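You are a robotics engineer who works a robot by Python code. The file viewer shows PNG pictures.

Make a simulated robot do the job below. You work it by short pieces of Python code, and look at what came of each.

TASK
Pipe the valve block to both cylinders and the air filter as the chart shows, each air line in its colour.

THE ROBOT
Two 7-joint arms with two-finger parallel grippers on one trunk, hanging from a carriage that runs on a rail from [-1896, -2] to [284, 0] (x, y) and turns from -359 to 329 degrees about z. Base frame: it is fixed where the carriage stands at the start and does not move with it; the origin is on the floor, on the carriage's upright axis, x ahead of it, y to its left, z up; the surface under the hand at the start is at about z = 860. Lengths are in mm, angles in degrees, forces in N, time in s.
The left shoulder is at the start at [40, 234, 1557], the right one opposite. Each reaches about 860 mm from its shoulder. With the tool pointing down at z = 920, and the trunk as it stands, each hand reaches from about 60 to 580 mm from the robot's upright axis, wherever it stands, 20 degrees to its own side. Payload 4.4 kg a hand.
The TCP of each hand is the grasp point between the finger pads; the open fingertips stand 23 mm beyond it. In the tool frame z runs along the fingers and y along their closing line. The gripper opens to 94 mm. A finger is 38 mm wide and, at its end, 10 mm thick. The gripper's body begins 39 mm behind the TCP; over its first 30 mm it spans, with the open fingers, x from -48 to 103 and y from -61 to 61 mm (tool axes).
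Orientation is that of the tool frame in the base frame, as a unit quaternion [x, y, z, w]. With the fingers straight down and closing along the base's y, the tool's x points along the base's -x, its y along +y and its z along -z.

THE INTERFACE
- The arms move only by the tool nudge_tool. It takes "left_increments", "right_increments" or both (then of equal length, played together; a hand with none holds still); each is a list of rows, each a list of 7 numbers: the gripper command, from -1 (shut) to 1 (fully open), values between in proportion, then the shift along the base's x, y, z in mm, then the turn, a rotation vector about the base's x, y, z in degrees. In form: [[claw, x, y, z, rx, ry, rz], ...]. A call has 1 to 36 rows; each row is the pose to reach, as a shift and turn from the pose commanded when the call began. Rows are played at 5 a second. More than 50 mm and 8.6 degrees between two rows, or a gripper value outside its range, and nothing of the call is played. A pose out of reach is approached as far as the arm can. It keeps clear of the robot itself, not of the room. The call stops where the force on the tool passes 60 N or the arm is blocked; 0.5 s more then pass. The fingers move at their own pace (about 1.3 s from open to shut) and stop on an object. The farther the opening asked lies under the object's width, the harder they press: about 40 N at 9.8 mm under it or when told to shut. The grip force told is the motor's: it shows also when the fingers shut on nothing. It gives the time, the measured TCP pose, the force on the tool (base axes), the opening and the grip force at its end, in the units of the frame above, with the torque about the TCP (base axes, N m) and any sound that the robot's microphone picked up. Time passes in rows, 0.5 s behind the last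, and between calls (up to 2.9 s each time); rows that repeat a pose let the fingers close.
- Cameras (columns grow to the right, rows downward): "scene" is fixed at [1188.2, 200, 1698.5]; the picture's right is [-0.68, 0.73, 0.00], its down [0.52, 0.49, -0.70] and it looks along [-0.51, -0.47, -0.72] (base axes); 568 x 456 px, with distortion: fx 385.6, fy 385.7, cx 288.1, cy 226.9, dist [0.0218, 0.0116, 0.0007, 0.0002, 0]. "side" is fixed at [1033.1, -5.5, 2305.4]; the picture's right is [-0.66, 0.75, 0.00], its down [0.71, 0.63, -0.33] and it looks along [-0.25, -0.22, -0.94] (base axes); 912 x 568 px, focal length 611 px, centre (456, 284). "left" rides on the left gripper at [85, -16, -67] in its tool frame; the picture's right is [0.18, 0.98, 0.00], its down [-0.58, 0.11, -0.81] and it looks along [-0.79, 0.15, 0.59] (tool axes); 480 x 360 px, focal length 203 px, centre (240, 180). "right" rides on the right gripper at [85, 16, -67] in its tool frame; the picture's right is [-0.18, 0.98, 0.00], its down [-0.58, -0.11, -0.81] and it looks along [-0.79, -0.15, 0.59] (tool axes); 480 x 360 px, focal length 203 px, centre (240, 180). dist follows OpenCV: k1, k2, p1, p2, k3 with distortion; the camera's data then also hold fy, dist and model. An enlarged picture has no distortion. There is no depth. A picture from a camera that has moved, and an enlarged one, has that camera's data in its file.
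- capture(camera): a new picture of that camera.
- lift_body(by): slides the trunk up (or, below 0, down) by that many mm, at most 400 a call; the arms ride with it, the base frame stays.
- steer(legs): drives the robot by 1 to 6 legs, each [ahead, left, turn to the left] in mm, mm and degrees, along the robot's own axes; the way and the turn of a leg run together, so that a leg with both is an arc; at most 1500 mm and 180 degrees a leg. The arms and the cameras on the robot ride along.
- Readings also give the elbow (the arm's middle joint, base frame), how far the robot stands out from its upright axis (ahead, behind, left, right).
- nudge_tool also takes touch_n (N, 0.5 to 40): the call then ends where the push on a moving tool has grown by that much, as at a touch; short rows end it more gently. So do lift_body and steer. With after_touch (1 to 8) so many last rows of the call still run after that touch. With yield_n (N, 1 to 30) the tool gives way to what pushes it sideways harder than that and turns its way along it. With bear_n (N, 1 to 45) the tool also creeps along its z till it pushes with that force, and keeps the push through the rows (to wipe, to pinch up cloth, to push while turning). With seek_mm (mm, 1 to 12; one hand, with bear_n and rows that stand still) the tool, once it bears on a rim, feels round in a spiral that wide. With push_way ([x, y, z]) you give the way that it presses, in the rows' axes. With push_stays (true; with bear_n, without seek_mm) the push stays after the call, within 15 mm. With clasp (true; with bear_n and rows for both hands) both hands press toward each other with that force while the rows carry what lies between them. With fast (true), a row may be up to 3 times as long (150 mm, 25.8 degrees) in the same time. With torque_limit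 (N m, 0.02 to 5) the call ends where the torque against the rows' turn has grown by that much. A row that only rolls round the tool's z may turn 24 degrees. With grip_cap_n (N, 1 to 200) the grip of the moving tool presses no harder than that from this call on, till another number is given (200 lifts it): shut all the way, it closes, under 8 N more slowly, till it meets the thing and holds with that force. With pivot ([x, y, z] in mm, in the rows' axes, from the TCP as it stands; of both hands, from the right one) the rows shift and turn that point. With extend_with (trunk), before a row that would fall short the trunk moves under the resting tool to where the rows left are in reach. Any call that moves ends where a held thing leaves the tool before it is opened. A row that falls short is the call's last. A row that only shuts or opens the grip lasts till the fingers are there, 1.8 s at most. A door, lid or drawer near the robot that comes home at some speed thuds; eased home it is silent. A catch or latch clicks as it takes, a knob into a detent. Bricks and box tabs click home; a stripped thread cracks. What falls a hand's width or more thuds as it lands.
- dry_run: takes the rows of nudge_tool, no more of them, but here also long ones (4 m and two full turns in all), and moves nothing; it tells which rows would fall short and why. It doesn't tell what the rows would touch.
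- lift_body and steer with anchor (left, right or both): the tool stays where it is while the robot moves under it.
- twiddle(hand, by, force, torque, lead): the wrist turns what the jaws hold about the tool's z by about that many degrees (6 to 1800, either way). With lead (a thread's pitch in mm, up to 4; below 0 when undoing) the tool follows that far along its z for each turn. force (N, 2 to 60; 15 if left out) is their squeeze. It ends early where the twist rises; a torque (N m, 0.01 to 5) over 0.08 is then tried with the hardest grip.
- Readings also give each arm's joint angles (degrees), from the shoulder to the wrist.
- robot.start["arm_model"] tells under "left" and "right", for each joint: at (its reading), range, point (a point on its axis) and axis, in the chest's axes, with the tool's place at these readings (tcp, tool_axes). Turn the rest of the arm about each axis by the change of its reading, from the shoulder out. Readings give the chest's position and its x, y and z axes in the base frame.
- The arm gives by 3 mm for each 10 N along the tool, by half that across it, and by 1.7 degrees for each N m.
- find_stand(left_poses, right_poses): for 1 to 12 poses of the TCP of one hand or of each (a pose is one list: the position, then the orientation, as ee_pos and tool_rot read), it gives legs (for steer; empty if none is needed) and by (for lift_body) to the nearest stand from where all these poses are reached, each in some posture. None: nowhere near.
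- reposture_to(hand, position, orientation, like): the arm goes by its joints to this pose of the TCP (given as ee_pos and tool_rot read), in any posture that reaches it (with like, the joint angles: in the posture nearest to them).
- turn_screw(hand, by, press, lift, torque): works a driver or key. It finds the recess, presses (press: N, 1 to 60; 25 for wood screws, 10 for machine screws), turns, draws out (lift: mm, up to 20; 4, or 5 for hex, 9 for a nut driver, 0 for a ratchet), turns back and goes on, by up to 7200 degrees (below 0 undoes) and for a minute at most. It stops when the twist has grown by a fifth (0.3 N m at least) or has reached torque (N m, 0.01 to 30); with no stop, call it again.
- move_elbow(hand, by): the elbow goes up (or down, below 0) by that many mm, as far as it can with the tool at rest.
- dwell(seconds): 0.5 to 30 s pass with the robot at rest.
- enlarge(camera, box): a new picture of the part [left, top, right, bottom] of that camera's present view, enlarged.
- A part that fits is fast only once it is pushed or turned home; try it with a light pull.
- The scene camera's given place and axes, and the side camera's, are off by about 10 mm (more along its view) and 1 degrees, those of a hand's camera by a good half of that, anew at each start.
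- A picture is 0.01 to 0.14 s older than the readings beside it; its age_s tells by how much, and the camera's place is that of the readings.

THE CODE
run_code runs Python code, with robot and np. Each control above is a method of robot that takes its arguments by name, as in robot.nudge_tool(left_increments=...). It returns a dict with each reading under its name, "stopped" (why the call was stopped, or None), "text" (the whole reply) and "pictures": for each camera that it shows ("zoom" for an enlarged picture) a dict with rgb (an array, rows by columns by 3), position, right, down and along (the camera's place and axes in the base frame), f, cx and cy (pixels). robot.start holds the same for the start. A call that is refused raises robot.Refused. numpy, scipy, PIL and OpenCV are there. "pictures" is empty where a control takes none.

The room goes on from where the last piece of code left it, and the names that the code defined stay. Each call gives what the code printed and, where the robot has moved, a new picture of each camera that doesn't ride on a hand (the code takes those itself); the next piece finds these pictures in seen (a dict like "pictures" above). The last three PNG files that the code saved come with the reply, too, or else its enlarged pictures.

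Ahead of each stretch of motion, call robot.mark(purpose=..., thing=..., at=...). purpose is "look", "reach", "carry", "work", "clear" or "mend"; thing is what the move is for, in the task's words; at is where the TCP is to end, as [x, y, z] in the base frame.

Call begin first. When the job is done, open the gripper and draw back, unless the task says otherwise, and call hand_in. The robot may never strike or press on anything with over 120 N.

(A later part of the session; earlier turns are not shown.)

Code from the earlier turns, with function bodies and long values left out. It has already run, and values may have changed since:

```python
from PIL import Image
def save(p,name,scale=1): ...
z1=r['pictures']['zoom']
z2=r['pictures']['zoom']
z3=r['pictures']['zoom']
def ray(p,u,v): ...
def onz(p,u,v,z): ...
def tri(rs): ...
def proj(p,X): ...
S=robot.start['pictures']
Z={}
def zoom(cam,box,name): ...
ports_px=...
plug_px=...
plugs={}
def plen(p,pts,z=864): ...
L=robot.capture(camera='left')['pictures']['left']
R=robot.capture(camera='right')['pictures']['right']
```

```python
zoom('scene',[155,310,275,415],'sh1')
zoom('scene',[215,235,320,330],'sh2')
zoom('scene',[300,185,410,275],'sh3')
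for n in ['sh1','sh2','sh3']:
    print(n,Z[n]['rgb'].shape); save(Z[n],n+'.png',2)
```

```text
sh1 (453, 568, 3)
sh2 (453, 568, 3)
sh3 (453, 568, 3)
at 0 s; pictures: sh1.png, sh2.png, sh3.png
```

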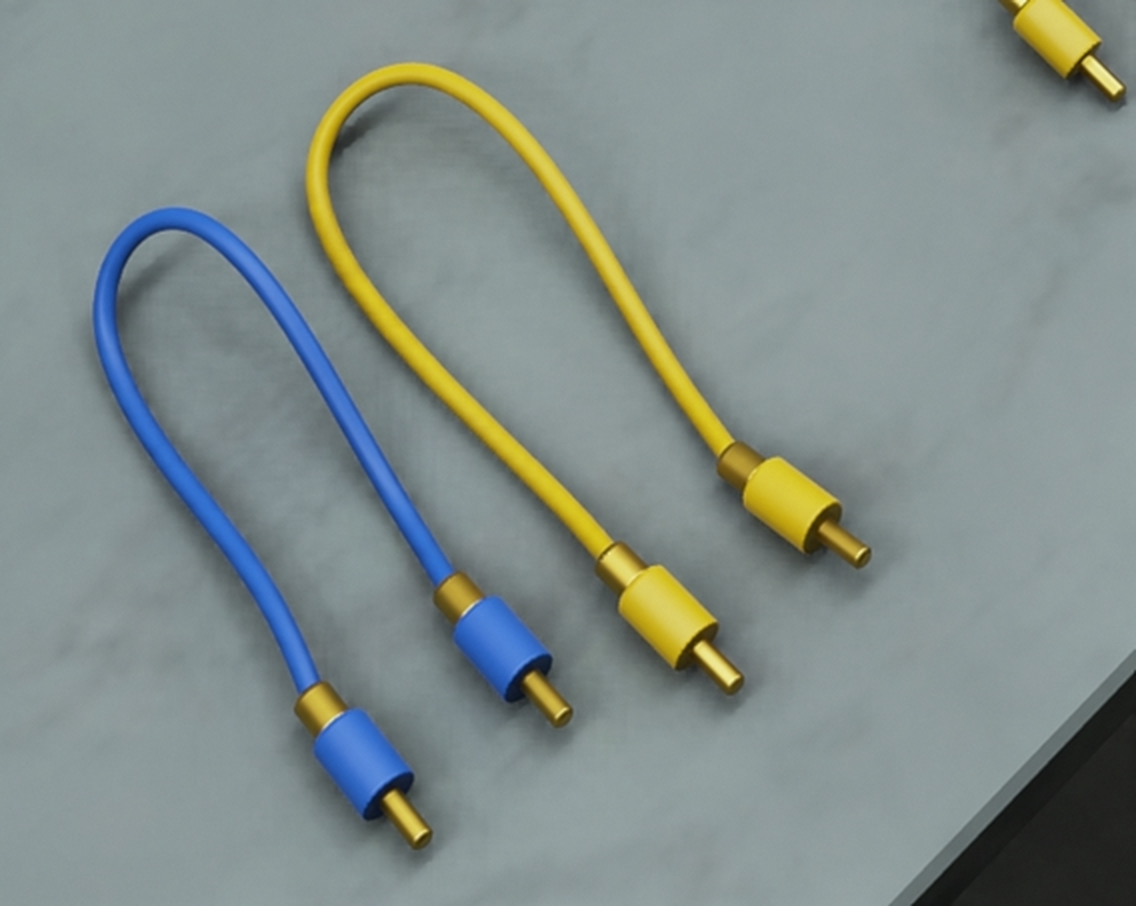

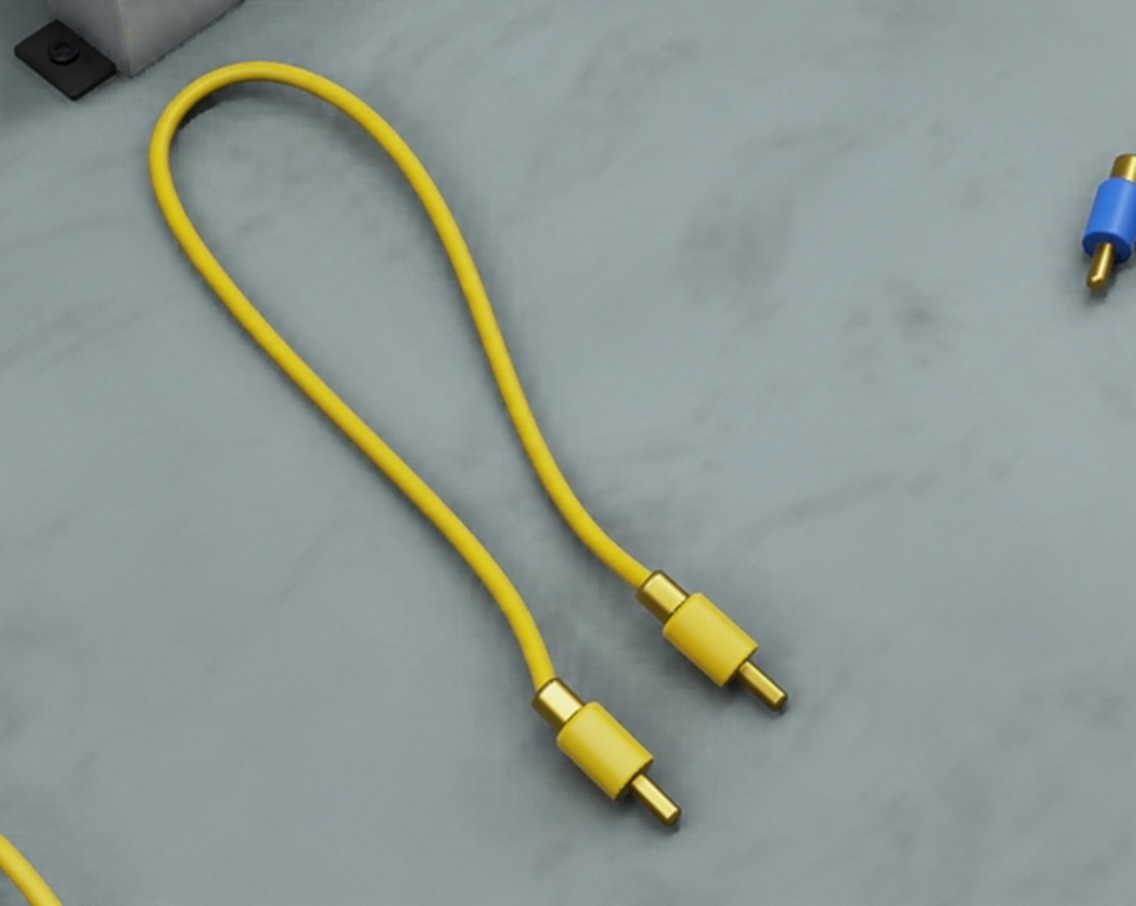

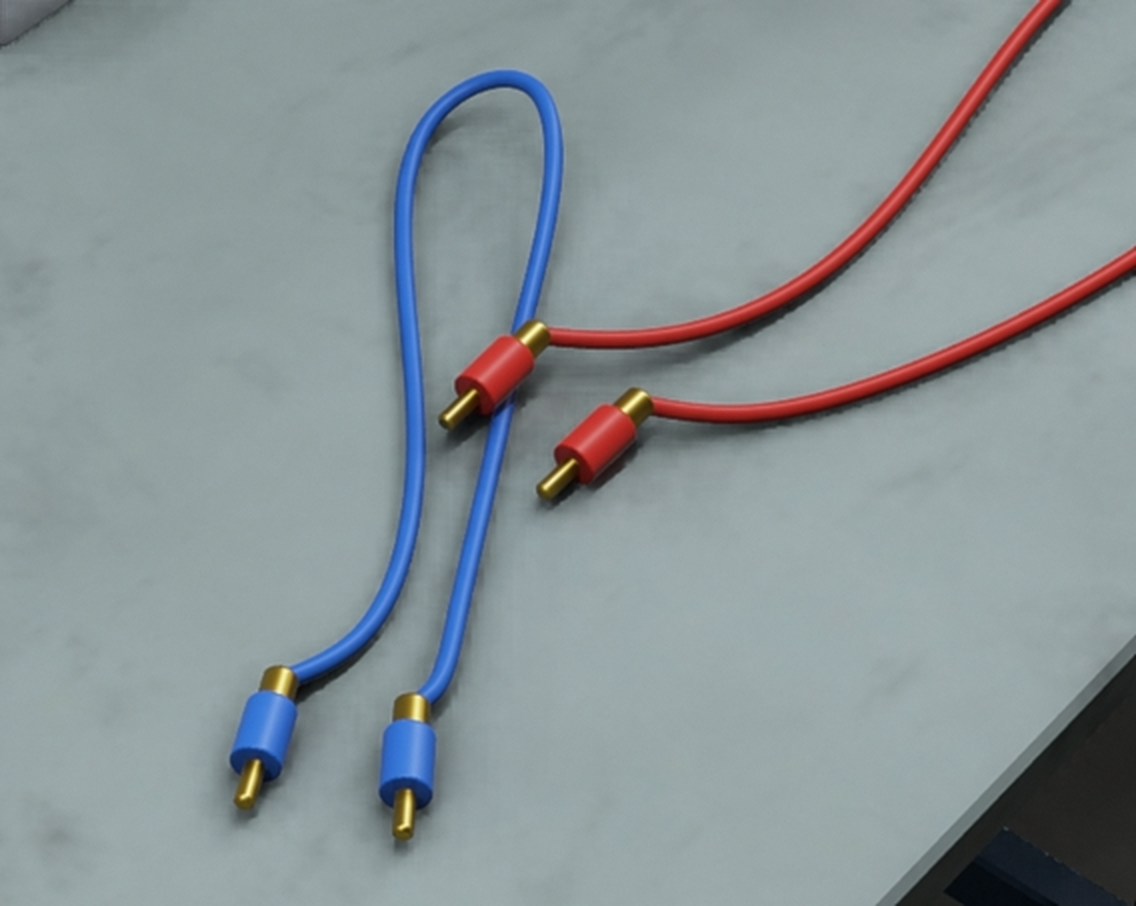

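```python
from scipy.optimize import least_squares
from scipy.spatial.transform import Rotation as Rot
camof={}
for n in Z:
    camof[n]={'s':'scene','d':'side','h':'side','g':'scene','l':'left','r':'right'}[n[0]]
CAL={c:np.zeros(6) for c in ['scene','side','left','right']}
def campose(p,cam,cal=None):
    c=(cal or CAL)[cam]
    Rc=np.array([p['right'],p['down'],p['along']],float).T
    U,_,Vt=np.linalg.svd(Rc);Rc=U@Vt
    return np.array(p['position'],float)+Rc@c[:3], Rc@Rot.from_rotvec(np.radians(c[3:])).as_matrix()
def cproj(p,cam,X,cal=None):
    o,Rc=campose(p,cam,cal); q=(np.array(X,float)-o)@Rc
    return np.stack([q[...,0]/q[...,2]*p['f']+p['cx'],q[...,1]/q[...,2]*p['f']+p['cy']],-1)
def cray(p,cam,u,v):
    o,Rc=campose(p,cam); d=Rc@np.array([(u-p['cx'])/p['f'],(v-p['cy'])/p['f'],1]); return o,d/np.linalg.norm(d)
def conz(n,u,v,z,ax=2):
    o,d=cray(Z[n],camof[n],u,v); return o+d*(z-o[ax])/d[ax]
OBS=[]
def ob(pt,n,u,v,s=1,sig=1.0): OBS.append((pt,n,u/s,v/s,sig))
for k,v in ports_px.items():
    for n,a,b in v: ob(k,n,a,b)
ob('CI','r1',408,286,2);ob('CO','r1',495,482,2);ob('D','r2',62,483,2);ob('C','r2',87.5,540.5,2);ob('P','r2',109,590,2);ob('B','r2',127,630,2);ob('A','r2',143,666,2);ob('PI','l4',306,481.5,2);ob('PI','l2',22,412,2)
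# screws on feet
ob('sc_cl_r','r1',314,115,2,2)
ob('sc_v_r','r1',543,615,2,2)
OBS=[o for o in OBS if not o[0].startswith('sc_')]
for k,v in {'push tl':(('s1',160,280),('d1',307,437)),'push tr':(('s1',414,117),('d1',560,183),('l4',73,274)),'valve tl':(('s2',120,286),('d2',267,465)),'valve tr':(('s2',456,68),('d2',655,73),('r2',13,269)),'clamp tl':(('s3',188,286),('d3',236,438),('r1',246.5,331)),'clamp tr':(('s3',323,197),('d3',408,267),('r1',147,144.5)),
  'push bl':(('s1',218,411),('d1',361,492)),'valve bl':(('s2',146,416),('d2',287,541)),'clamp bl':(('s3',186,423),('d3',231,541)),'f bl':(('s3',404,272),('d3',511,260)),'push br':(('s1',450,252),('d1',597,254),('l4',151,173))}.items():
    for n,a,b in v: ob(k,n,a,b,1,2)
for k,(n,t,b) in plug_px.items(): ob('t'+k,n,*t,1,1.5)
for k,n,u,v in [('b1a','sh1',421,838),('b1b','sh1',562,716),('y1a','sh1',734,683),('y1b','sh1',863,557),('y2a','sh2',672,816),('y2b','sh2',779,701),('b2a','sh3',244,801),('b2b','sh3',403,831),('ra','sh3',446,421),('rb','sh3',544,492),
 ('b2a','l1',398,333),('b2b','l1',530,279),('y2b','l2',645,255),('y2a','l2',661,326),('y1b','l2',757,512),('y1a','l2',757,545),('b1b','l2',719,572),('b1a','l2',718,601),('ra','r2',455,317),('rb','r2',527,299),('b2a','r2',513,503),('y2b','r2',521,631),('y2a','r2',518,660)]:
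    ob('t'+k,n,u,v,2,1.5)
st=robot.start
def T(r,h): return np.array(r[h+'_ee_pos'],float),Rot.from_quat(r[h+'_tool_rot']).as_matrix()
FIX={}
for h in ['left','right']:
    p,Rm=T(st,h)
    for sx in (1,-1):
        for sy in (1,-1): FIX[(h,sx,sy)]=p+Rm@np.array([18.5*sx,47*sy,22.5])
ob(('left',1,1),'l3',370,84,2,4);ob(('left',-1,1),'l3',189,330,2,4);ob(('left',1,-1),'l2',508,69,2,4);ob(('left',-1,-1),'l2',569,362,2,4)
ob(('right',1,1),'r2',577,244,2,4);ob(('right',-1,1),'r2',527,470,2,4);ob(('right',1,-1),'r1',305,577,2,4)
ob(('left',-1,-1),'g1',98,300,1,3);ob(('left',-1,1),'g1',303,403,1,3);ob(('right',-1,-1),'g2',127,341,1,3);ob(('right',-1,1),'g2',291,410,1,3)
ob(('right',-1,-1),'d3',578,150,1,3);ob(('right',-1,1),'d3',750,281,1,3);ob(('left',-1,-1),'h3',503,331,1,3);ob(('left',-1,1),'h3',659,458,1,3)
PT={}
PORTN=list(ports_px)
EXTRA=[]
def bundle(verbose=True):
    global CAL,PT,GL
    names=sorted({o[0] for o in OBS if o[0] not in FIX})
    x0=[CAL[c] for c in CAL]+[np.array([860,902,-455.,8])]
    for k in names:
        if k not in PT:
            PT[k]=tri([cray(Z[o[1]],camof[o[1]],o[2],o[3]) for o in OBS if o[0]==k])[0]
        x0.append(PT[k])
    x0=np.concatenate(x0)
    def unpack(x):
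        cal={c:x[6*i:6*i+6] for i,c in enumerate(CAL)}; g=x[24:28]
        return cal,g,{k:x[28+3*i:31+3*i] for i,k in enumerate(names)}
    def res(x,show=False):
        cal,g,P=unpack(x); out=[]
        cp={}
        for k,n,u,v,s in OBS:
            X=FIX[k] if k in FIX else P[k]
            if n not in cp: cp[n]=campose(Z[n],camof[n],cal)
            o,Rc=cp[n];q=(X-o)@Rc;p=Z[n]
            e=np.array([q[0]/q[2]*p['f']+p['cx']-u-0.5,q[1]/q[2]*p['f']+p['cy']-v-0.5]); out+=list(e/s)
            if show and np.linalg.norm(e/s)>1.8: print('  res',k,n,e)
        for c in cal:
            sp,sr=(10,1) if c in('scene','side') else (5,0.6)
            out+=list(cal[c][:3]/sp)+list(cal[c][3:]/sr)
        out.append((g[0]-860)/4); out.append((g[3]-8)/1)
        for k in names:
            if k in PORTN: out+=[(P[k][2]-g[1])/0.3,(P[k][1]-g[2])/0.3]
            elif k[-3:] in(' bl',' br'): out+=[(P[k][2]-g[0])/1.5,(P[k][1]-g[2])/1.5]
            elif k[-3:] in(' tl',' tr'): out+=[(P[k][1]-g[2])/1.5]
            elif k[0]=='t' and k!='tra': out.append((P[k][2]-g[0]-g[3])/1)
        for f in EXTRA: out+=list(f(P,g))
        return np.array(out)
    s=least_squares(res,x0,loss='soft_l1',f_scale=2)
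    cal,g,P=unpack(s.x); CAL.update({c:v.copy() for c,v in cal.items()}); PT.update(P); GL=g
    if verbose:
        res(s.x,True); print('cost',s.cost,len(s.fun),'table,portz,facey,r',g)
        for c in CAL: print(c,np.round(CAL[c],2).tolist())
        for k in names: print(k,P[k])
bundle()
```

```text
res ('left', -1, -1) h3 [3.2 4.4]
cost 26.635083453911292 279 table,portz,facey,r [ 860.5  901.8 -470.2    7.4]
scene [-1.63, 0.85, -2.04, 0.74, -0.38, -0.25]
side [0.58, -2.87, -1.8, 0.01, -0.02, -0.2]
left [-2.24, 0.57, 10.92, -0.48, 0.06, 0.18]
right [0.24, 3.23, 9.3, -0.1, 0.51, -0.38]
A [ 736.5 -470.2  901.8]
B [ 684.8 -470.1  901.8]
C [ 581.3 -470.1  901.8]
CI [ 329.4 -470.2  901.8]
CO [ 399.1 -470.1  901.8]
D [ 529.7 -470.2  901.8]
F [ 165.2 -470.2  901.8]
P [ 633.2 -470.2  901.9]
PI [ 916.8 -470.2  901.8]
PO [ 986.6 -470.2  901.8]
clamp bl [ 427.  -471.4  860.9]
clamp tl [ 428.6 -471.3  968.3]
clamp tr [ 300.9 -471.2  968.8]
f bl [ 202.6 -470.8  860.9]
push bl [1025.7 -471.3  860.8]
push br [ 878.3 -471.3  860.4]
push tl [1025.  -470.3  968.9]
push tr [ 877.8 -470.7  968.3]
tb1a [1099.2 -144.6  867.9]
tb1b [1058.1 -142.6  868.2]
tb2a [ 631.1 -198.8  868.5]
tb2b [ 609.6 -160.1  868.9]
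tra [ 478.2 -247.2  872.1]
trb [ 477.6 -210.7  867.5]
ty1a [1023.8 -118.2  867.9]
ty1b [ 981.  -117.8  868.9]
ty2a [ 839.1 -166.   866.7]
ty2b [ 794.6 -169.9  866.3]
valve bl [ 765.3 -471.3  861. ]
valve tl [ 765.6 -470.3  967.5]
valve tr [ 499.8 -471.   968.5]
at 0 s; pictures: none, as the robot has not moved
```

```python
from PIL import ImageDraw
def boxedges(lo,hi):
    import itertools
    C=[np.array(c,float) for c in itertools.product(*zip(lo,hi))]
    return [(a,b) for i,a in enumerate(C) for b in C[i+1:] if np.sum(a!=b)==1]
def overlay(n,edges,name,scale=2,crop=None,cols=None):
    p=Z[n]; im=Image.fromarray(p['rgb']); im=im.resize((im.width*scale,im.height*scale),Image.LANCZOS); d=ImageDraw.Draw(im)
    for e in edges:
        a,b=e[0],e[1]; col=e[2] if len(e)>2 else (255,0,0)
        A=cproj(p,camof[n],a)*scale;B=cproj(p,camof[n],b)*scale; d.line([tuple(A),tuple(B)],fill=col,width=1)
    if crop: im=im.crop([c*scale for c in crop])
    im.save(name); return im
def tooledges(p,Rm,gap=94):
    E=[]
    for lo,hi,col in [((-48,-17,-82),(-24,17,-41),(255,0,0)),((-22,-55,-62),(22,55,-39),(0,255,0)),((-30,-52,-92),(30,52,-62),(0,160,255)),((-19,gap/2,-23),(19,gap/2+10,23),(255,255,0)),((-19,-gap/2-10,-23),(19,-gap/2,23),(255,255,0))]:
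        E+=[(p+Rm@a,p+Rm@b,col) for a,b in boxedges(lo,hi)]
    return E
overlay('g2',tooledges(*T(st,'right')),'a.png',3,(80,60,480,440))
overlay('d3',tooledges(*T(st,'right')),'b.png',3,(530,0,900,310))
overlay('g1',tooledges(*T(st,'left')),'c.png',3,(60,20,460,430))
# plug size
for n,s,pts in [('sh2',2,{'tip':(673,817),'sl_front':(633,779),'sl_rear':(580,724),'fer_rear':(546,692),'w1':(572,756),'w2':(613,716)}),('l1',2,{'tip':(399,335),'sl_front':(364,278),'sl_rear':(309,189),'fer_rear':(281,140),'w1':(315,243),'w2':(358,222)}),('l2',2,{'tip':(661,326),'sl_front':(629,328),'sl_rear':(581,330)})]:
    P={k:conz(n,u/s,v/s,868.5) for k,(u,v) in pts.items()}
    print(n,{k:round(float(np.linalg.norm(v-P['tip'])),1) for k,v in P.items()})
    if 'w1' in P:
        o,d1=cray(Z[n],camof[n],pts['w1'][0]/s,pts['w1'][1]/s);o,d2=cray(Z[n],camof[n],pts['w2'][0]/s,pts['w2'][1]/s)
        print('dia',np.linalg.norm(d1-d2)*np.linalg.norm((P['w1']+P['w2'])/2-o))
Z['S']=S['side'];camof['S']='side'
def tr(*v): 
    x,e=tri([cray(Z[n],camof[n],a,b) for n,a,b in v]); return x,np.round(e,1)
Z['z1']=z1;camof['z1']='scene';Z['z2']=z2;camof['z2']='side';Z['z3']=z3;camof['z3']='scene'
print('chart tl',tr(('z3',62,156),('z2',198,206)));print('chart bl',tr(('z3',156,445),('z2',273,331)));print('chart br',tr(('z3',486,266),('z2',539,80)))
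print('solenoid1 top front-left',tr(('s2',80,163),('d2',202,298)));print('clamp cap top front-left',tr(('s3',163,181),('d3',203,323)));print('clamp cap2',tr(('s3',297,101),('d3',375,168)));print('push cap',tr(('s1',62,200),('d1',190,386)))
print('filter top',tr(('s3',411,137),('d3',529,145)))
```

```text
sh2 {'tip': 0.0, 'sl_front': 15.4, 'sl_rear': 37.2, 'fer_rear': 50.7, 'w1': 32.1, 'w2': 34.2}
dia 14.690965922729816
l1 {'tip': 0.0, 'sl_front': 15.1, 'sl_rear': 36.8, 'fer_rear': 47.7, 'w1': 27.0, 'w2': 27.9}
dia 12.762227531338858
l2 {'tip': 0.0, 'sl_front': 16.2, 'sl_rear': 40.3}
chart tl (array([ 851.2, -626.4, 1338.4]), array([0.1, 0.1]))
chart bl (array([ 851.4, -621.7, 1022.4]), array([0.2, 0.2]))
chart br (array([ 339.7, -620. , 1023.9]), array([0.3, 0.3]))
solenoid1 top front-left (array([ 733. , -539.5,  995.6]), array([0.6, 0.6]))
clamp cap top front-left (array([ 415.9, -505.3, 1020.4]), array([0.7, 0.7]))
clamp cap2 (array([ 301.6, -497.8, 1027.4]), array([0.3, 0.3]))
push cap (array([1041.7, -505.4, 1013.4]), array([0.7, 0.7]))
filter top (array([ 209.6, -472. ,  971.4]), array([1.2, 1.2]))
at 0 s; pictures: a.png, b.png, c.png
```

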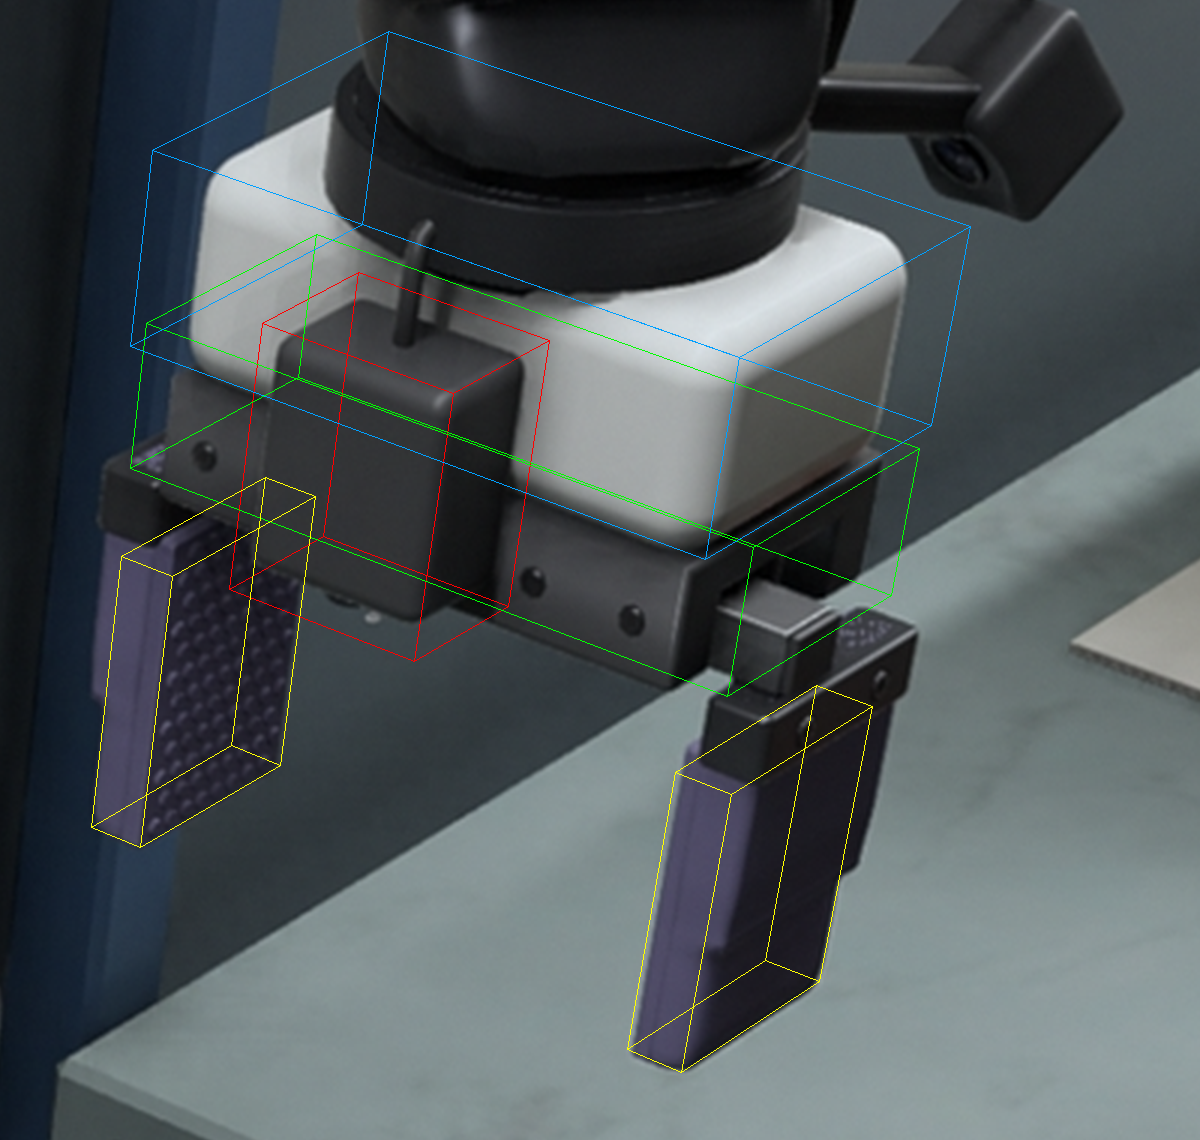

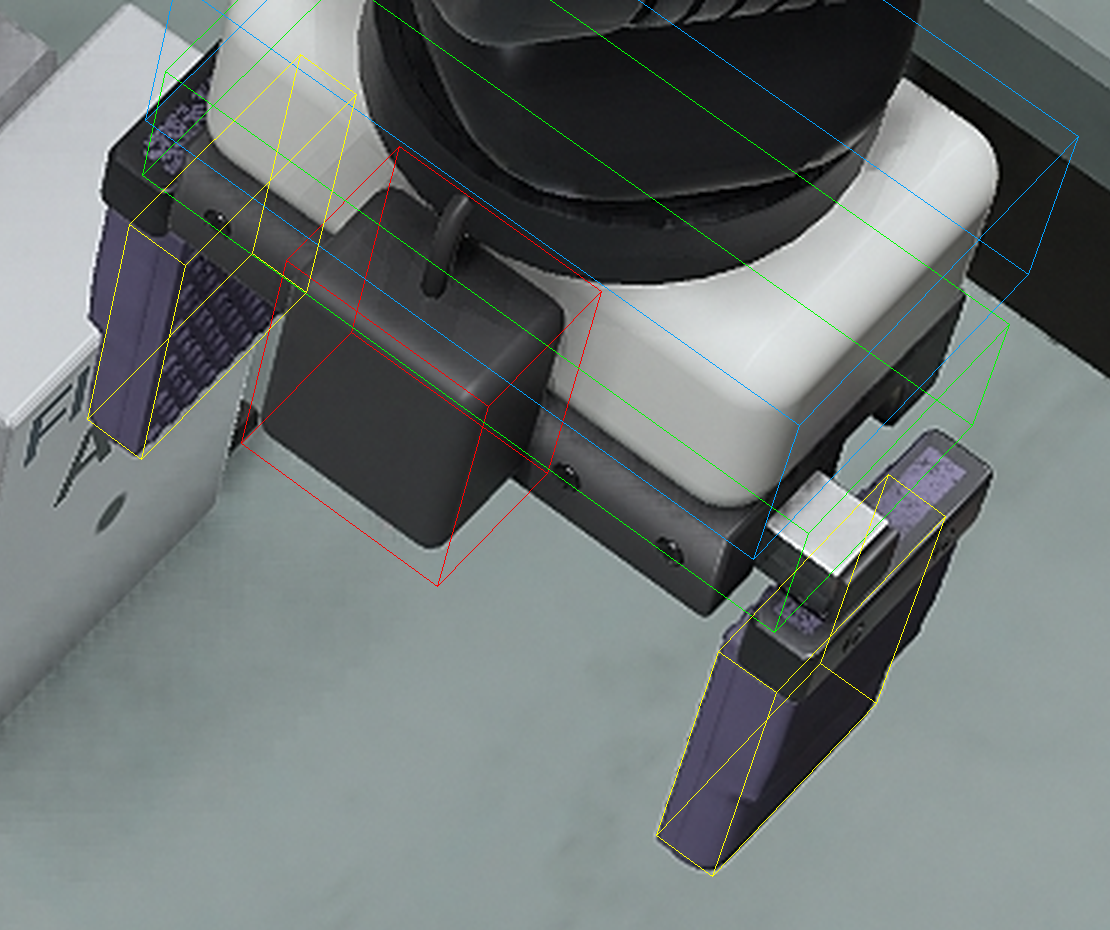

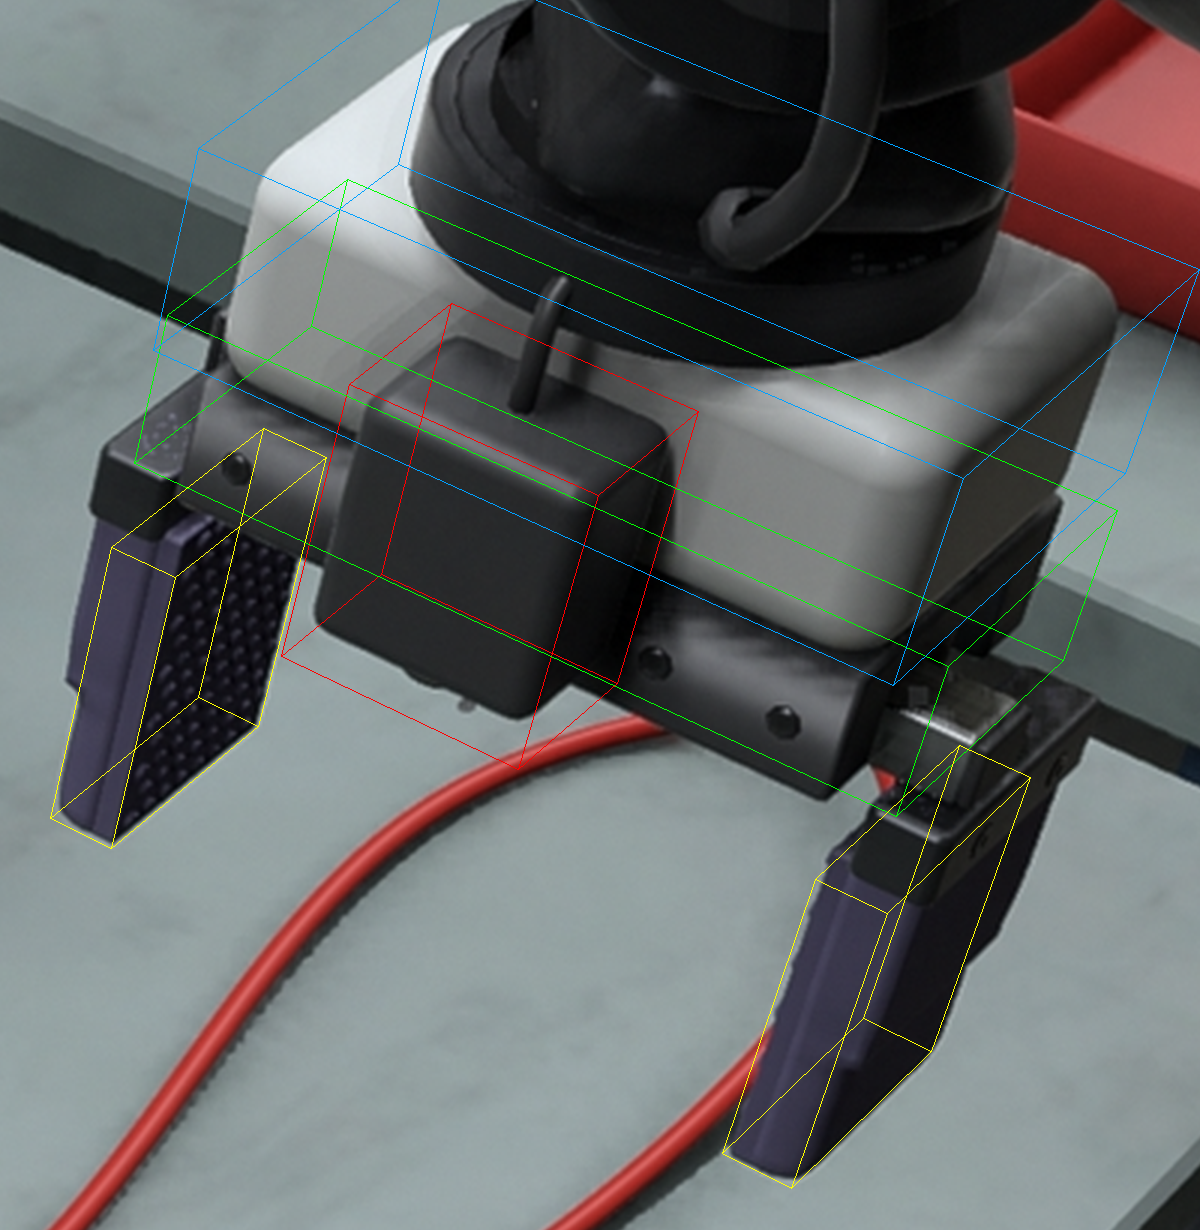

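```python
AM=st['arm_model']
def fk(h,q):
    m=AM[h]; Rm=np.eye(3); t=np.zeros(3); pts=[]
    for i in range(7):
        p=np.array(m['point'][i]);a=np.array(m['axis'][i]);a=a/np.linalg.norm(a)
        pts.append(Rm@p+t)
        Ri=Rot.from_rotvec(a*np.radians(q[i]-m['at'][i])).as_matrix()
        t=Rm@(p-Ri@p)+t; Rm=Rm@Ri
    return Rm@np.array(m['tcp'])+t, Rm@np.array(m['tool_axes']).T, np.array(pts)
def toolR(az,th=10):
    n=np.array([np.cos(np.radians(az)),np.sin(np.radians(az)),0]);Zu=np.array([0,0,1.]);s,c=np.sin(np.radians(th)),np.cos(np.radians(th))
    z=s*n-c*Zu;x=-c*n-s*Zu;return np.array([x,np.cross(z,x),z]).T
def ik(h,P,Rm,stand,q0,w=0.02,qref=None):
    Rc=Rot.from_euler('z',stand[1],degrees=True).as_matrix();c=np.array([stand[0],0,stand[2]])
    Pl=Rc.T@(P-c);Rl=Rc.T@Rm;rg=np.array(AM[h]['range']);mid=rg.mean(1);half=(rg[:,1]-rg[:,0])/2
    def f(q):
        p,R_,_=fk(h,q); return np.concatenate([p-Pl,300*Rot.from_matrix(R_@Rl.T).as_rotvec(),w*50*((q-mid)/half)**3])
    s=least_squares(f,np.clip(q0,rg[:,0]+1,rg[:,1]-1),bounds=(rg[:,0],rg[:,1]))
    p,R_,pts=fk(h,s.x); return s.x,np.linalg.norm(s.fun[:6]),Rc@pts[3]+c,np.min(np.minimum(s.x-rg[:,0],rg[:,1]-s.x))
poses={}
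for k,(Tt,B) in plugs.items():
    d=Tt-B;az=np.degrees(np.arctan2(d[1],d[0]));n=d/np.linalg.norm(d)
    poses[k]=(np.array([*(PT['t'+k]-40*n)[:2],887]),toolR(az))
for k in PORTN: poses[k]=(np.array([PT[k][0],-445,921]),toolR(-90))
for stand in [(284,-90,1300),(284,-70,1300),(284,-50,1300),(284,-70,1370)]:
    print(stand)
    for k in ['b1a','y1a','y2a','b2b','rb','PO','A','D','CI','F']:
        q,e,el,mg=ik('left',*poses[k],stand,np.array([45,20,-50,60,40,-80,100 if k not in PORTN else 0]))
        print('  ',k,q.round(0),round(e,1),el.round(0),round(mg))
zoom('side',[480,0,912,280],'room')
zoom('scene',[300,0,568,200],'room2')
```

```text
(284, -90, 1300)
   b1a [-21.  62.  24.  54.  60. -83. 133.] 0.0 [ 855.   -9. 1137.] 32
   y1a [-28.  46.  44.  78.  45. -97. 141.] 0.0 [ 803.   54. 1073.] 18
   y2a [ -26.   32.   35.  111.   37. -110.  162.] 0.0 [ 729.   72. 1010.] 5
   b2b [ -30.   21.   -4.  140.   11. -115.  142.] 0.0 [652. 106. 980.] 0
   rb [  10.   36.  -64.  136.   22. -115.  163.] 0.0 [ 715. -110.  987.] 0
   PO [ 31.  71. -44.  59.  85. -62. -19.] 0.0 [ 865. -133. 1187.] 53
   A [ 39.  72. -64. 103.  64. -62.  33.] 0.0 [ 866. -140. 1197.] 41
   D [ 55.  53. -83. 114.  52. -74.  65.] 0.0 [ 798. -247. 1158.] 30
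   CI [ 65.  24. -96. 105.  53. -80.  86.] 0.0 [ 644. -359. 1147.] 35
   F [ 65.  -0. -97.  84.  55. -82.  90.] 0.0 [ 485. -378. 1139.] 23
(284, -70, 1300)
   b1a [ 48.  59. -60.  40.  75. -76. 135.] 0.0 [ 864.  -14. 1165.] 37
   y1a [ 23.  67. -38.  70.  69. -80. 155.] 0.0 [ 865.   77. 1160.] 17
   y2a [   3.   41.   -3.  101.   39. -109.  168.] 0.0 [ 761.   82. 1016.] 4
   b2b [   3.   36.  -41.  131.   26. -114.  159.] 0.0 [725.  73. 988.] 1
   rb [  30.   26.  -82.  126.   31. -112.  159.] 0.0 [ 706.  -82. 1000.] 3
   PO [ 62.  37. -59.  30.  73. -69. -31.] 0.0 [ 805. -158. 1164.] 28
   A [ 59.  44. -79.  86.  65. -69.  23.] 0.0 [ 829. -113. 1158.] 46
   D [ 64.  28. -90.  98.  57. -75.  54.] 0.0 [ 763. -197. 1146.] 40
   CI [ 64.   3. -96.  89.  55. -79.  71.] 0.0 [ 621. -279. 1135.] 26
   F [ 57. -21. -93.  67.  49. -83.  71.] 0.0 [ 460. -280. 1116.] 2
(284, -50, 1300)
   b1a [ 64.  22. -21.  10.  21. -77. 120.] 29.6 [ 798.  -49. 1170.] 8
   y1a [ 62.  -3.  78.  48. -72. -79.  97.] 0.0 [ 711. -129. 1127.] 20
   y2a [  25.   15.  -13.   85.   15. -115.  148.] 0.0 [675.  43. 983.] 0
   b2b [  35.   30.  -74.  119.   39. -107.  163.] 0.0 [ 741.   68. 1026.] 8
   rb [  46.   12.  -97.  116.   40. -105.  154.] 0.0 [ 695.  -52. 1036.] 10
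   PO [ 68.   5. -24.  10.  31. -66. -42.] 55.1 [ 733. -144. 1189.] 8
   A [ 65.  15. -82.  63.  66. -70.   9.] 0.0 [ 755.  -97. 1148.] 38
   D [ 64.   4. -91.  79.  59. -75.  38.] 0.0 [ 701. -144. 1136.] 27
   CI [ 57. -18. -93.  73.  50. -81.  53.] 0.0 [ 568. -195. 1111.] 5
   F [ 43. -23. -90.  77.  34. -84.  56.] 81.5 [ 499. -165. 1055.] 0
(284, -70, 1370)
   b1a [ 47.  41.  -5.  10.  24. -71. 117.] 5.6 [ 824.  -92. 1198.] 8
   y1a [ 51.  11.  92.  58. -64. -76.  87.] 0.0 [ 710. -186. 1142.] 34
   y2a [  22.  -10.   51.   92.  -33. -101.  106.] 0.0 [ 532. -118. 1031.] 13
   b2b [ -17.    2.  -10.  120.  -10. -107.  113.] 0.0 [ 501.  120. 1003.] 8
   rb [ -16.   -1.  -33.  116.  -20. -105.   98.] 0.0 [ 471.  107. 1003.] 10
   PO [ 59.  25. -21.  10.  41. -62. -45.] 13.1 [ 763. -198. 1218.] 8
   A [ 51.  39. -73.  78.  59. -65.  19.] 0.0 [ 803. -113. 1181.] 50
   D [ 53.  25. -85.  89.  49. -72.  48.] 0.0 [ 738. -178. 1160.] 43
   CI [ 53.   2. -92.  81.  45. -78.  64.] 0.0 [ 601. -246. 1144.] 25
   F [ 47. -23. -90.  56.  38. -78.  63.] 0.0 [ 437. -245. 1142.] 0
at 0 s; pictures: room.png, room2.png
```

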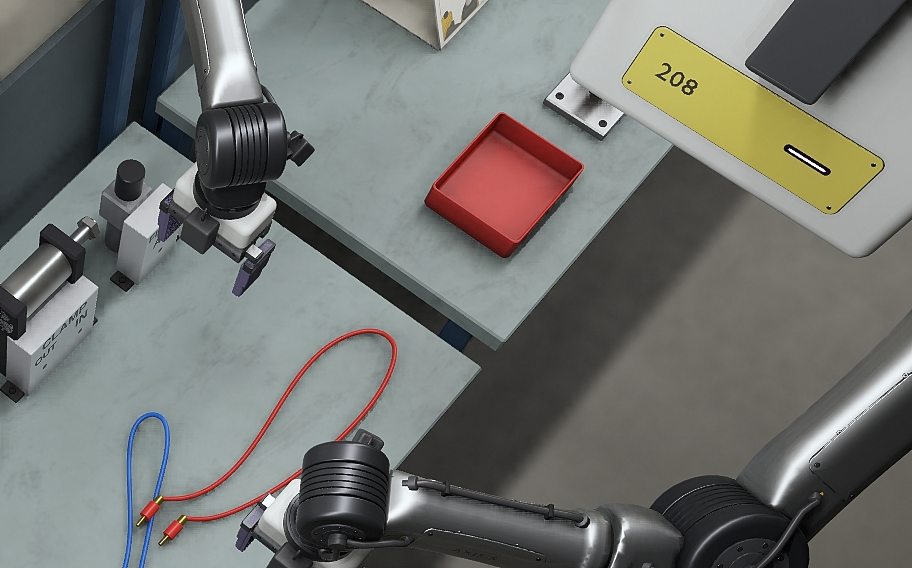

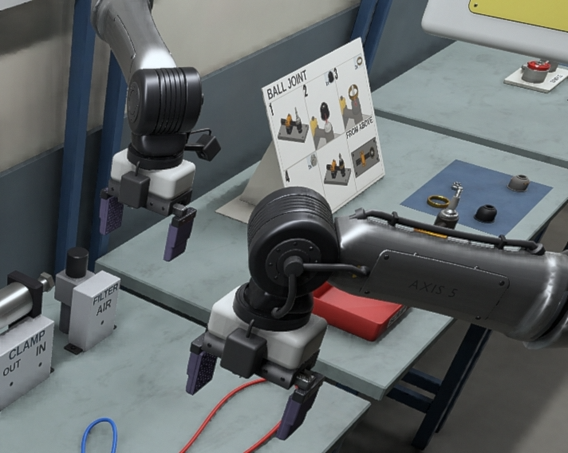

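```python
camof['room']='side';camof['room2']='scene'
print('trunk corner',tr(('room',858,255),('room2',600,60)) , 'card top',tr(('room',440,48),('room2',283,215)))
def best(h,P,Rm,stand,j7):
    out=None
    for q0 in ([45,20,-50,60,40,-80,j7],[20,0,40,80,-30,-90,j7],[10,50,-10,100,40,-90,j7]):
        q0=np.array(q0,float)
        if h=='right': q0=q0*np.array([1,1,1,1,-1,-1,-1])
        q,e,el,mg=ik(h,P,Rm,stand,q0,w=0.05)
        sc=mg if e<1.5 else -e
        if out is None or sc>out[0]: out=(sc,q,el)
    return out
ks=['y1a','y1b','PI','A','b2a','b2b','B','PO','y2a','y2b','C','CI','b1b','D','CO','ra','rb','P','F']
print(' '*18,' '.join('%4s'%k for k in ks))
for hd in (-60,-75,-90,-105):
  for z in (1280,1340,1400,1460):
    stand=(284,hd,z)
    print('%18s'%(stand,),' '.join('%4d'%best('left',*poses[k],stand,120 if k not in PORTN else 0)[0] for k in ks))
```

```text
trunk corner (array([ 159.5,   90.4, 1449.8]), array([45.4, 45.4])) card top (array([-288.1, -380.5,  963.8]), array([13.5, 13.5]))
                    y1a  y1b   PI    A  b2a  b2b    B   PO  y2a  y2b    C   CI  b1b    D   CO   ra   rb    P    F
  (284, -60, 1280)   23   17   40   43    8    3   43  -15    4    0   41   15   29   39   24    9    7   42  -38
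  (284, -60, 1340)   26   19   24   47   11    2   45  -33    8    4   41   14   32   37   23    9    6   44  -40
  (284, -60, 1400)   32   23  -16   45   12   11   44  -54   15   12   38   13  -10   34   21   12   13   41  -46
  (284, -60, 1460)  -10   31  -42   38   22   21   38  -79   23   21   34    9  -39   30   18   22   23   36  -58
  (284, -75, 1280)   35   30   47   45    7    0   44   43   13    0   40   31   37   39   36    4    0   42    7
  (284, -75, 1340)   36   30   51   49    7    3   47   29   12    7   43   30   37   41   38    4    6   45    6
  (284, -75, 1400)   38   31   42   53   13   13   51  -11   12   12   46   28   36   44   37   12   14   49    3
  (284, -75, 1460)   35   35   13   57   23   23   55  -38   20   20   51   25  -10   48   34   22   23   53   -2
  (284, -90, 1280)   36   35   55   39    4    0   34   51   25   21   29   34   35   28   31    0    0   31   22
  (284, -90, 1340)   34   35   58   45    6    6   41   51   23   19   35   35   34   34   37    5    7   37   22
  (284, -90, 1400)   33   34   59   53   16   17   49   37   21   17   43   38   35   42   40   13   16   45   20
  (284, -90, 1460)   38   36   45   63   26   26   59   -7   20   16   53   41   21   50   44   23   25   55   16
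 (284, -105, 1280)   12    9   33   31   -3  -19   26   36   23   22   19   25   26   18   20    0   -5   22   33
 (284, -105, 1340)   25   25   40   35    8    6   32   44   24   22   26   31   24   24   27    6    8   29   33
 (284, -105, 1400)   24   24   45   46   19   17   41   47   28   26   34   37   29   33   35   16   19   37   35
 (284, -105, 1460)   37   31   52   56   27   24   50   26   26   22   44   41   17   43   45   25   28   47   33
at 0 s; pictures: none, as the robot has not moved
```

```python
print('bench2 corner',tr(('room',500,338),('room2',378,389)))
print('bench1 corner',tr(('room',480,368),('room2',370,405)))
print('tray corner',tr(('room',512,247),('room2',380,322)))
print('card foot',tr(('room',440,48),('room2',330,205)))
print('post',[conz('room',u,v,z).round(0) for u,v,z in [(135,120,860),(160,95,860)]])
print('wall?',conz('room',0,200,860))
# right elbow swivel family
p0,R0=T(st,'right');c=np.array(st['chest position'])
q=np.array(st['right_joint angles'])
for dz in (0,-40,-80,-110,-140,-170):
    def f(q_):
        p,R_,pts=fk('right',q_);return np.concatenate([p+c-p0,300*Rot.from_matrix(R_@R0.T).as_rotvec(),[pts[3][2]+c[2]-1404-dz]])
    s=least_squares(f,q);q=s.x;print(dz,q.round(0),(fk('right',q)[2][3]+c).round(0))
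print(robot.find_stand(left_poses=[list(poses[k][0])+list(Rot.from_matrix(poses[k][1]).as_quat()) for k in ['y1a','b1b','PO','b2b','y2a','rb','A','D','CI','F']]))
```

```text
bench2 corner (array([-64.4, -63.8, 846.3]), array([2.2, 2.2]))
bench1 corner (array([ -6.4, -55.6, 851.2]), array([0.3, 0.3]))
tray corner (array([-140.5, -123. ,  913.5]), array([1.4, 1.4]))
card foot (array([-269.4, -335.3, 1005.2]), array([26.2, 26.2]))
post [array([  -4., -648.,  860.]), array([ -62., -649.,  860.])]
wall? [ 225.1 -701.1  860. ]
0 [  -0.   69.  -35.  130. -129.   80. -129.] [  65. -576. 1404.]
-40 [ -10.   61.  -21.  130. -131.   87. -136.] [  37. -557. 1364.]
-80 [ -14.   53.  -12.  130. -135.   95. -142.] [  13. -528. 1324.]
-110 [ -16.   46.   -6.  130. -138.  100. -148.] [  -1. -499. 1294.]
-140 [ -16.   38.   -1.  130. -142.  106. -155.] [ -13. -464. 1264.]
-170 [ -16.   29.    5.  130. -148.  112. -164.] [ -19. -417. 1234.]
{'stopped': None, 'text': 'legs: [[280.9, 0.3, 0.0], [0.0, 0.0, -90.0]]\nby: -200.0', 'legs': [[280.9, 0.3, 0.0], [0.0, 0.0, -90.0]], 'by': -200.0, 'pictures': {}}
at 0 s; pictures: scene, side
```

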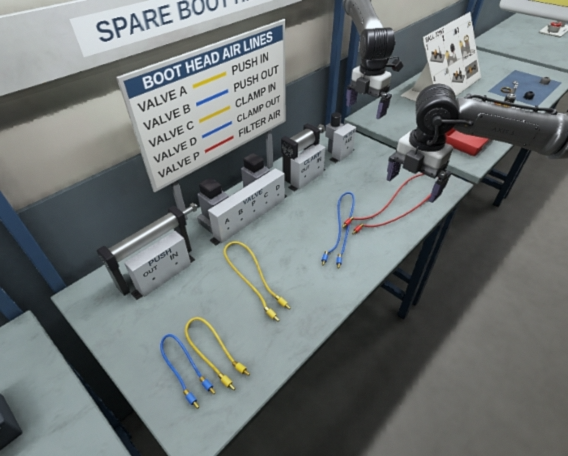

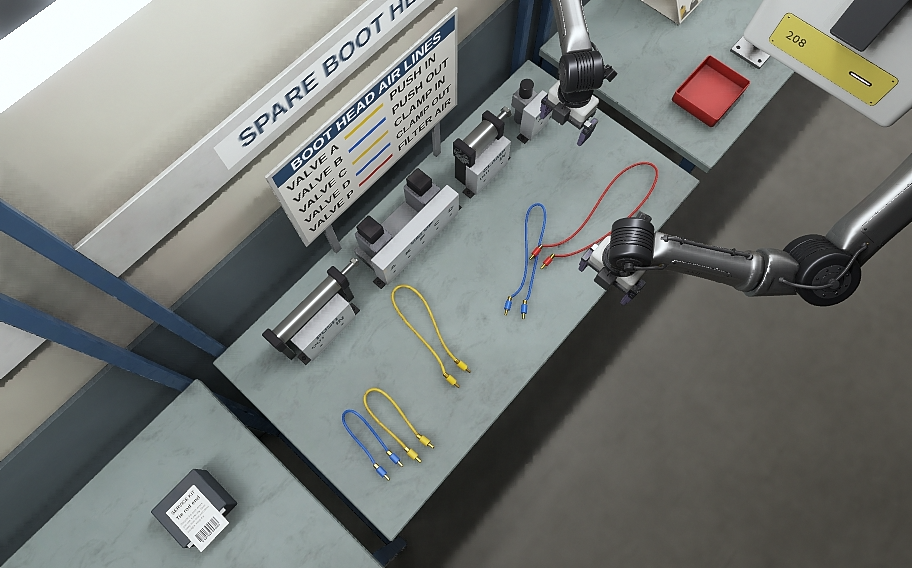

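```python
q=np.array(st['left_joint angles'])
for hd in range(0,-101,-20):
    q,e,el,mg=ik('left',np.array([806,-55,1184.]),T(st,'left')[1],(282,hd,1557),q,w=0.05);print(hd,q.round(0),round(e,1),el.round(0),round(mg))
def show(r,h='left'):
    print('t',r['t'],'stopped',r['stopped'],'pos',r[h+'_ee_pos'],'F',r[h+'_ft_force'],'Tq',r[h+'_wrist_torque'],'gap',r[h+'_finger_gap'],'gf',r[h+'_gripper_force'],'q',r[h+'_joint angles'],'el',r[h+'_elbow'])
robot.mark(purpose='reach',thing='short yellow air line',at=[981,-158,887])
r=robot.move_elbow(hand='right',by=-130);print(r['text'])
```

```text
0 [ 69.   5. -94.  73.  71. -79.  71.] 0.0 [ 672.  234. 1420.] 28
-20 [ 68.  31. -93.  93.  70. -77.  85.] 0.0 [ 749.  257. 1428.] 38
-40 [ 57.  58. -84. 110.  66. -76.  95.] 0.0 [ 803.  259. 1436.] 34
-60 [ 18.  83. -54. 123.  63. -65. 103.] 0.0 [ 844.  233. 1497.] 21
-80 [ 24. 107. -88. 129.  52. -34. 124.] 0.0 [ 877.   95. 1628.] 15
-100 [  52.  125. -134.  128.   39.  -21.  129.] 0.0 [ 851.   30. 1659.] 13
t: 1.6
left_ee_pos: [523.8, -55.5, 1183.9]
left_tool_rot: [-0.001, 1.0, 0.0, 0.0]
left_ft_force: [0.3, 0.2, -0.5]
left_wrist_torque: [-0.02, -0.01, 0.01]
left_finger_gap: 93.9
left_gripper_force: 0.1
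left_joint angles: [50.0, 0.9, -63.4, 72.7, 44.0, -97.3, 58.8]
left_elbow: [336.7, 215.3, 1325.6]
right_ee_pos: [285.2, -346.4, 1167.4]
right_tool_rot: [0.0, 1.0, 0.001, 0.0]
right_ft_force: [-0.7, 0.4, 0.2]
right_wrist_torque: [-0.01, 0.02, 0.01]
right_finger_gap: 93.9
right_gripper_force: 0.1
right_joint angles: [-16.3, 39.3, -1.5, 130.4, -141.6, 104.8, -153.8]
right_elbow: [-11.0, -471.5, 1270.4]
trunk travel left (down, up): [-694.0, 76.0]
robot x, y, heading: [-2.3, -3.7, -0.0]
stands out: [576.0, 94.0, 303.0, 552.0]
chest position: [0.2, 0.2, 1557.3]
chest axes: [[1.0, 0.0, 0.0], [0.0, 1.0, -0.0002], [0.0, 0.0002, 1.0]]
at 2 s; pictures: scene, side
```

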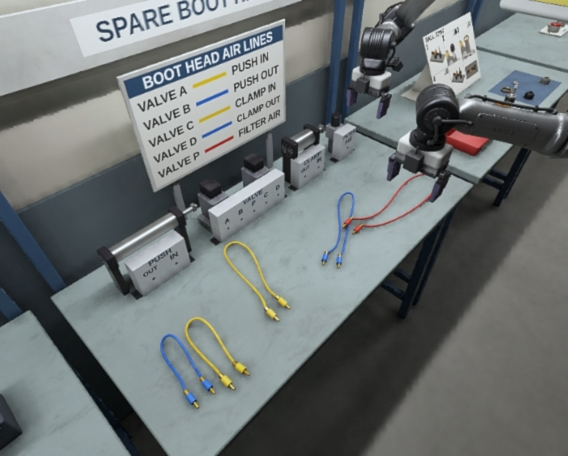

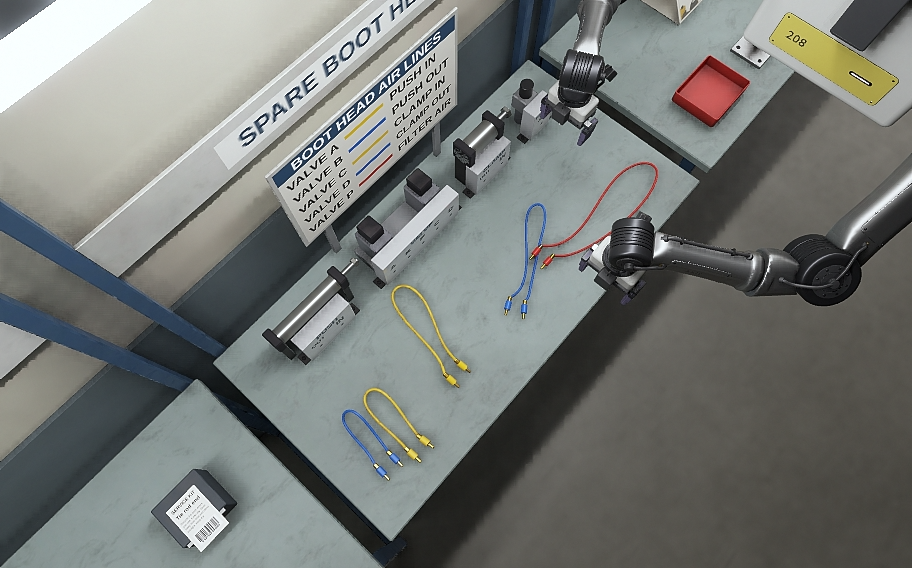

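```python
r=robot.steer(legs=[[283,0,0]]);print(r['text']);cur=r
def cap(cam,name,box=None,scale=1):
    p=(robot.capture(camera=cam)['pictures'][cam] if box is None else robot.enlarge(camera=cam,box=[int(round(b)) for b in box])['pictures']['zoom'])
    Z[name]=p;camof[name]=cam
    if scale: save(p,name+'.png',scale)
    return p
cap('left','m1',None,2);cap('right','m2',None,2)
for P in ([840,-100,1075],[860,-80,1090]):
  q=np.array(cur['left_joint angles'])
  for hd in range(0,-101,-20):
    q,e,el,mg=ik('left',np.array(P,float),toolR(30,5),(282,hd,1557),q,w=0.05);print(hd,q.round(0),round(e,1),el.round(0),round(mg))
```

```text
t: 3.7
left_ee_pos: [804.6, -54.8, 1185.1]
left_tool_rot: [-0.001, 1.0, 0.0, 0.0]
left_ft_force: [-0.1, -0.6, -0.3]
left_wrist_torque: [0.0, 0.0, -0.01]
left_finger_gap: 93.9
left_gripper_force: 0.1
left_joint angles: [50.0, 0.9, -63.4, 72.7, 44.0, -97.4, 58.8]
left_elbow: [617.1, 216.3, 1326.3]
right_ee_pos: [566.5, -345.7, 1168.0]
right_tool_rot: [0.0, 1.0, 0.001, 0.001]
right_ft_force: [0.3, -0.5, -0.2]
right_wrist_torque: [-0.02, -0.01, -0.01]
right_finger_gap: 93.9
right_gripper_force: 0.0
right_joint angles: [-16.2, 39.4, -1.6, 130.4, -141.6, 104.8, -153.7]
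right_elbow: [267.4, -469.7, 1270.5]
trunk travel left (down, up): [-694.0, 76.0]
robot x, y, heading: [282.6, 0.4, 0.1]
stands out: [576.0, 94.0, 303.0, 552.0]
chest position: [280.6, -0.5, 1557.2]
chest axes: [[1.0, 0.0009, 0.0003], [-0.0009, 1.0, 0.0], [-0.0003, 0.0, 1.0]]
0 [ 56. -15. -83.  33.  53. -70.  83.] 0.1 [ 616.  110. 1359.] 8
-20 [ 53.  17. -81.  67.  53. -75. 103.] 0.0 [ 706.  178. 1340.] 40
-40 [ 42.  42. -71.  87.  52. -76. 115.] 0.0 [ 770.  196. 1344.] 39
-60 [  9.  61. -40. 101.  49. -73. 122.] 0.0 [ 807.  194. 1363.] 42
-80 [ -6.  88. -57. 109.  50. -39. 153.] 0.0 [ 890.   53. 1515.] 19
-100 [  65.  105. -147.  110.   36.  -21.  172.] 14.8 [ 881.  -62. 1566.] 0
0 [ 58. -12. -83.  34.  55. -71.  81.] 0.1 [ 628.  125. 1368.] 11
-20 [ 55.  20. -82.  68.  56. -75. 101.] 0.0 [ 716.  194. 1354.] 40
-40 [ 44.  46. -72.  88.  54. -75. 113.] 0.0 [ 779.  213. 1362.] 40
-60 [  8.  66. -40. 102.  53. -70. 121.] 0.0 [ 818.  208. 1390.] 42
-80 [  8.  92. -74. 109.  52. -34. 151.] 0.0 [ 891.   56. 1542.] 21
-100 [  64.  108. -147.  109.   34.  -19.  172.] 5.2 [ 879.  -44. 1578.] 0
at 4 s; pictures: scene, side, m1.png, m2.png
```

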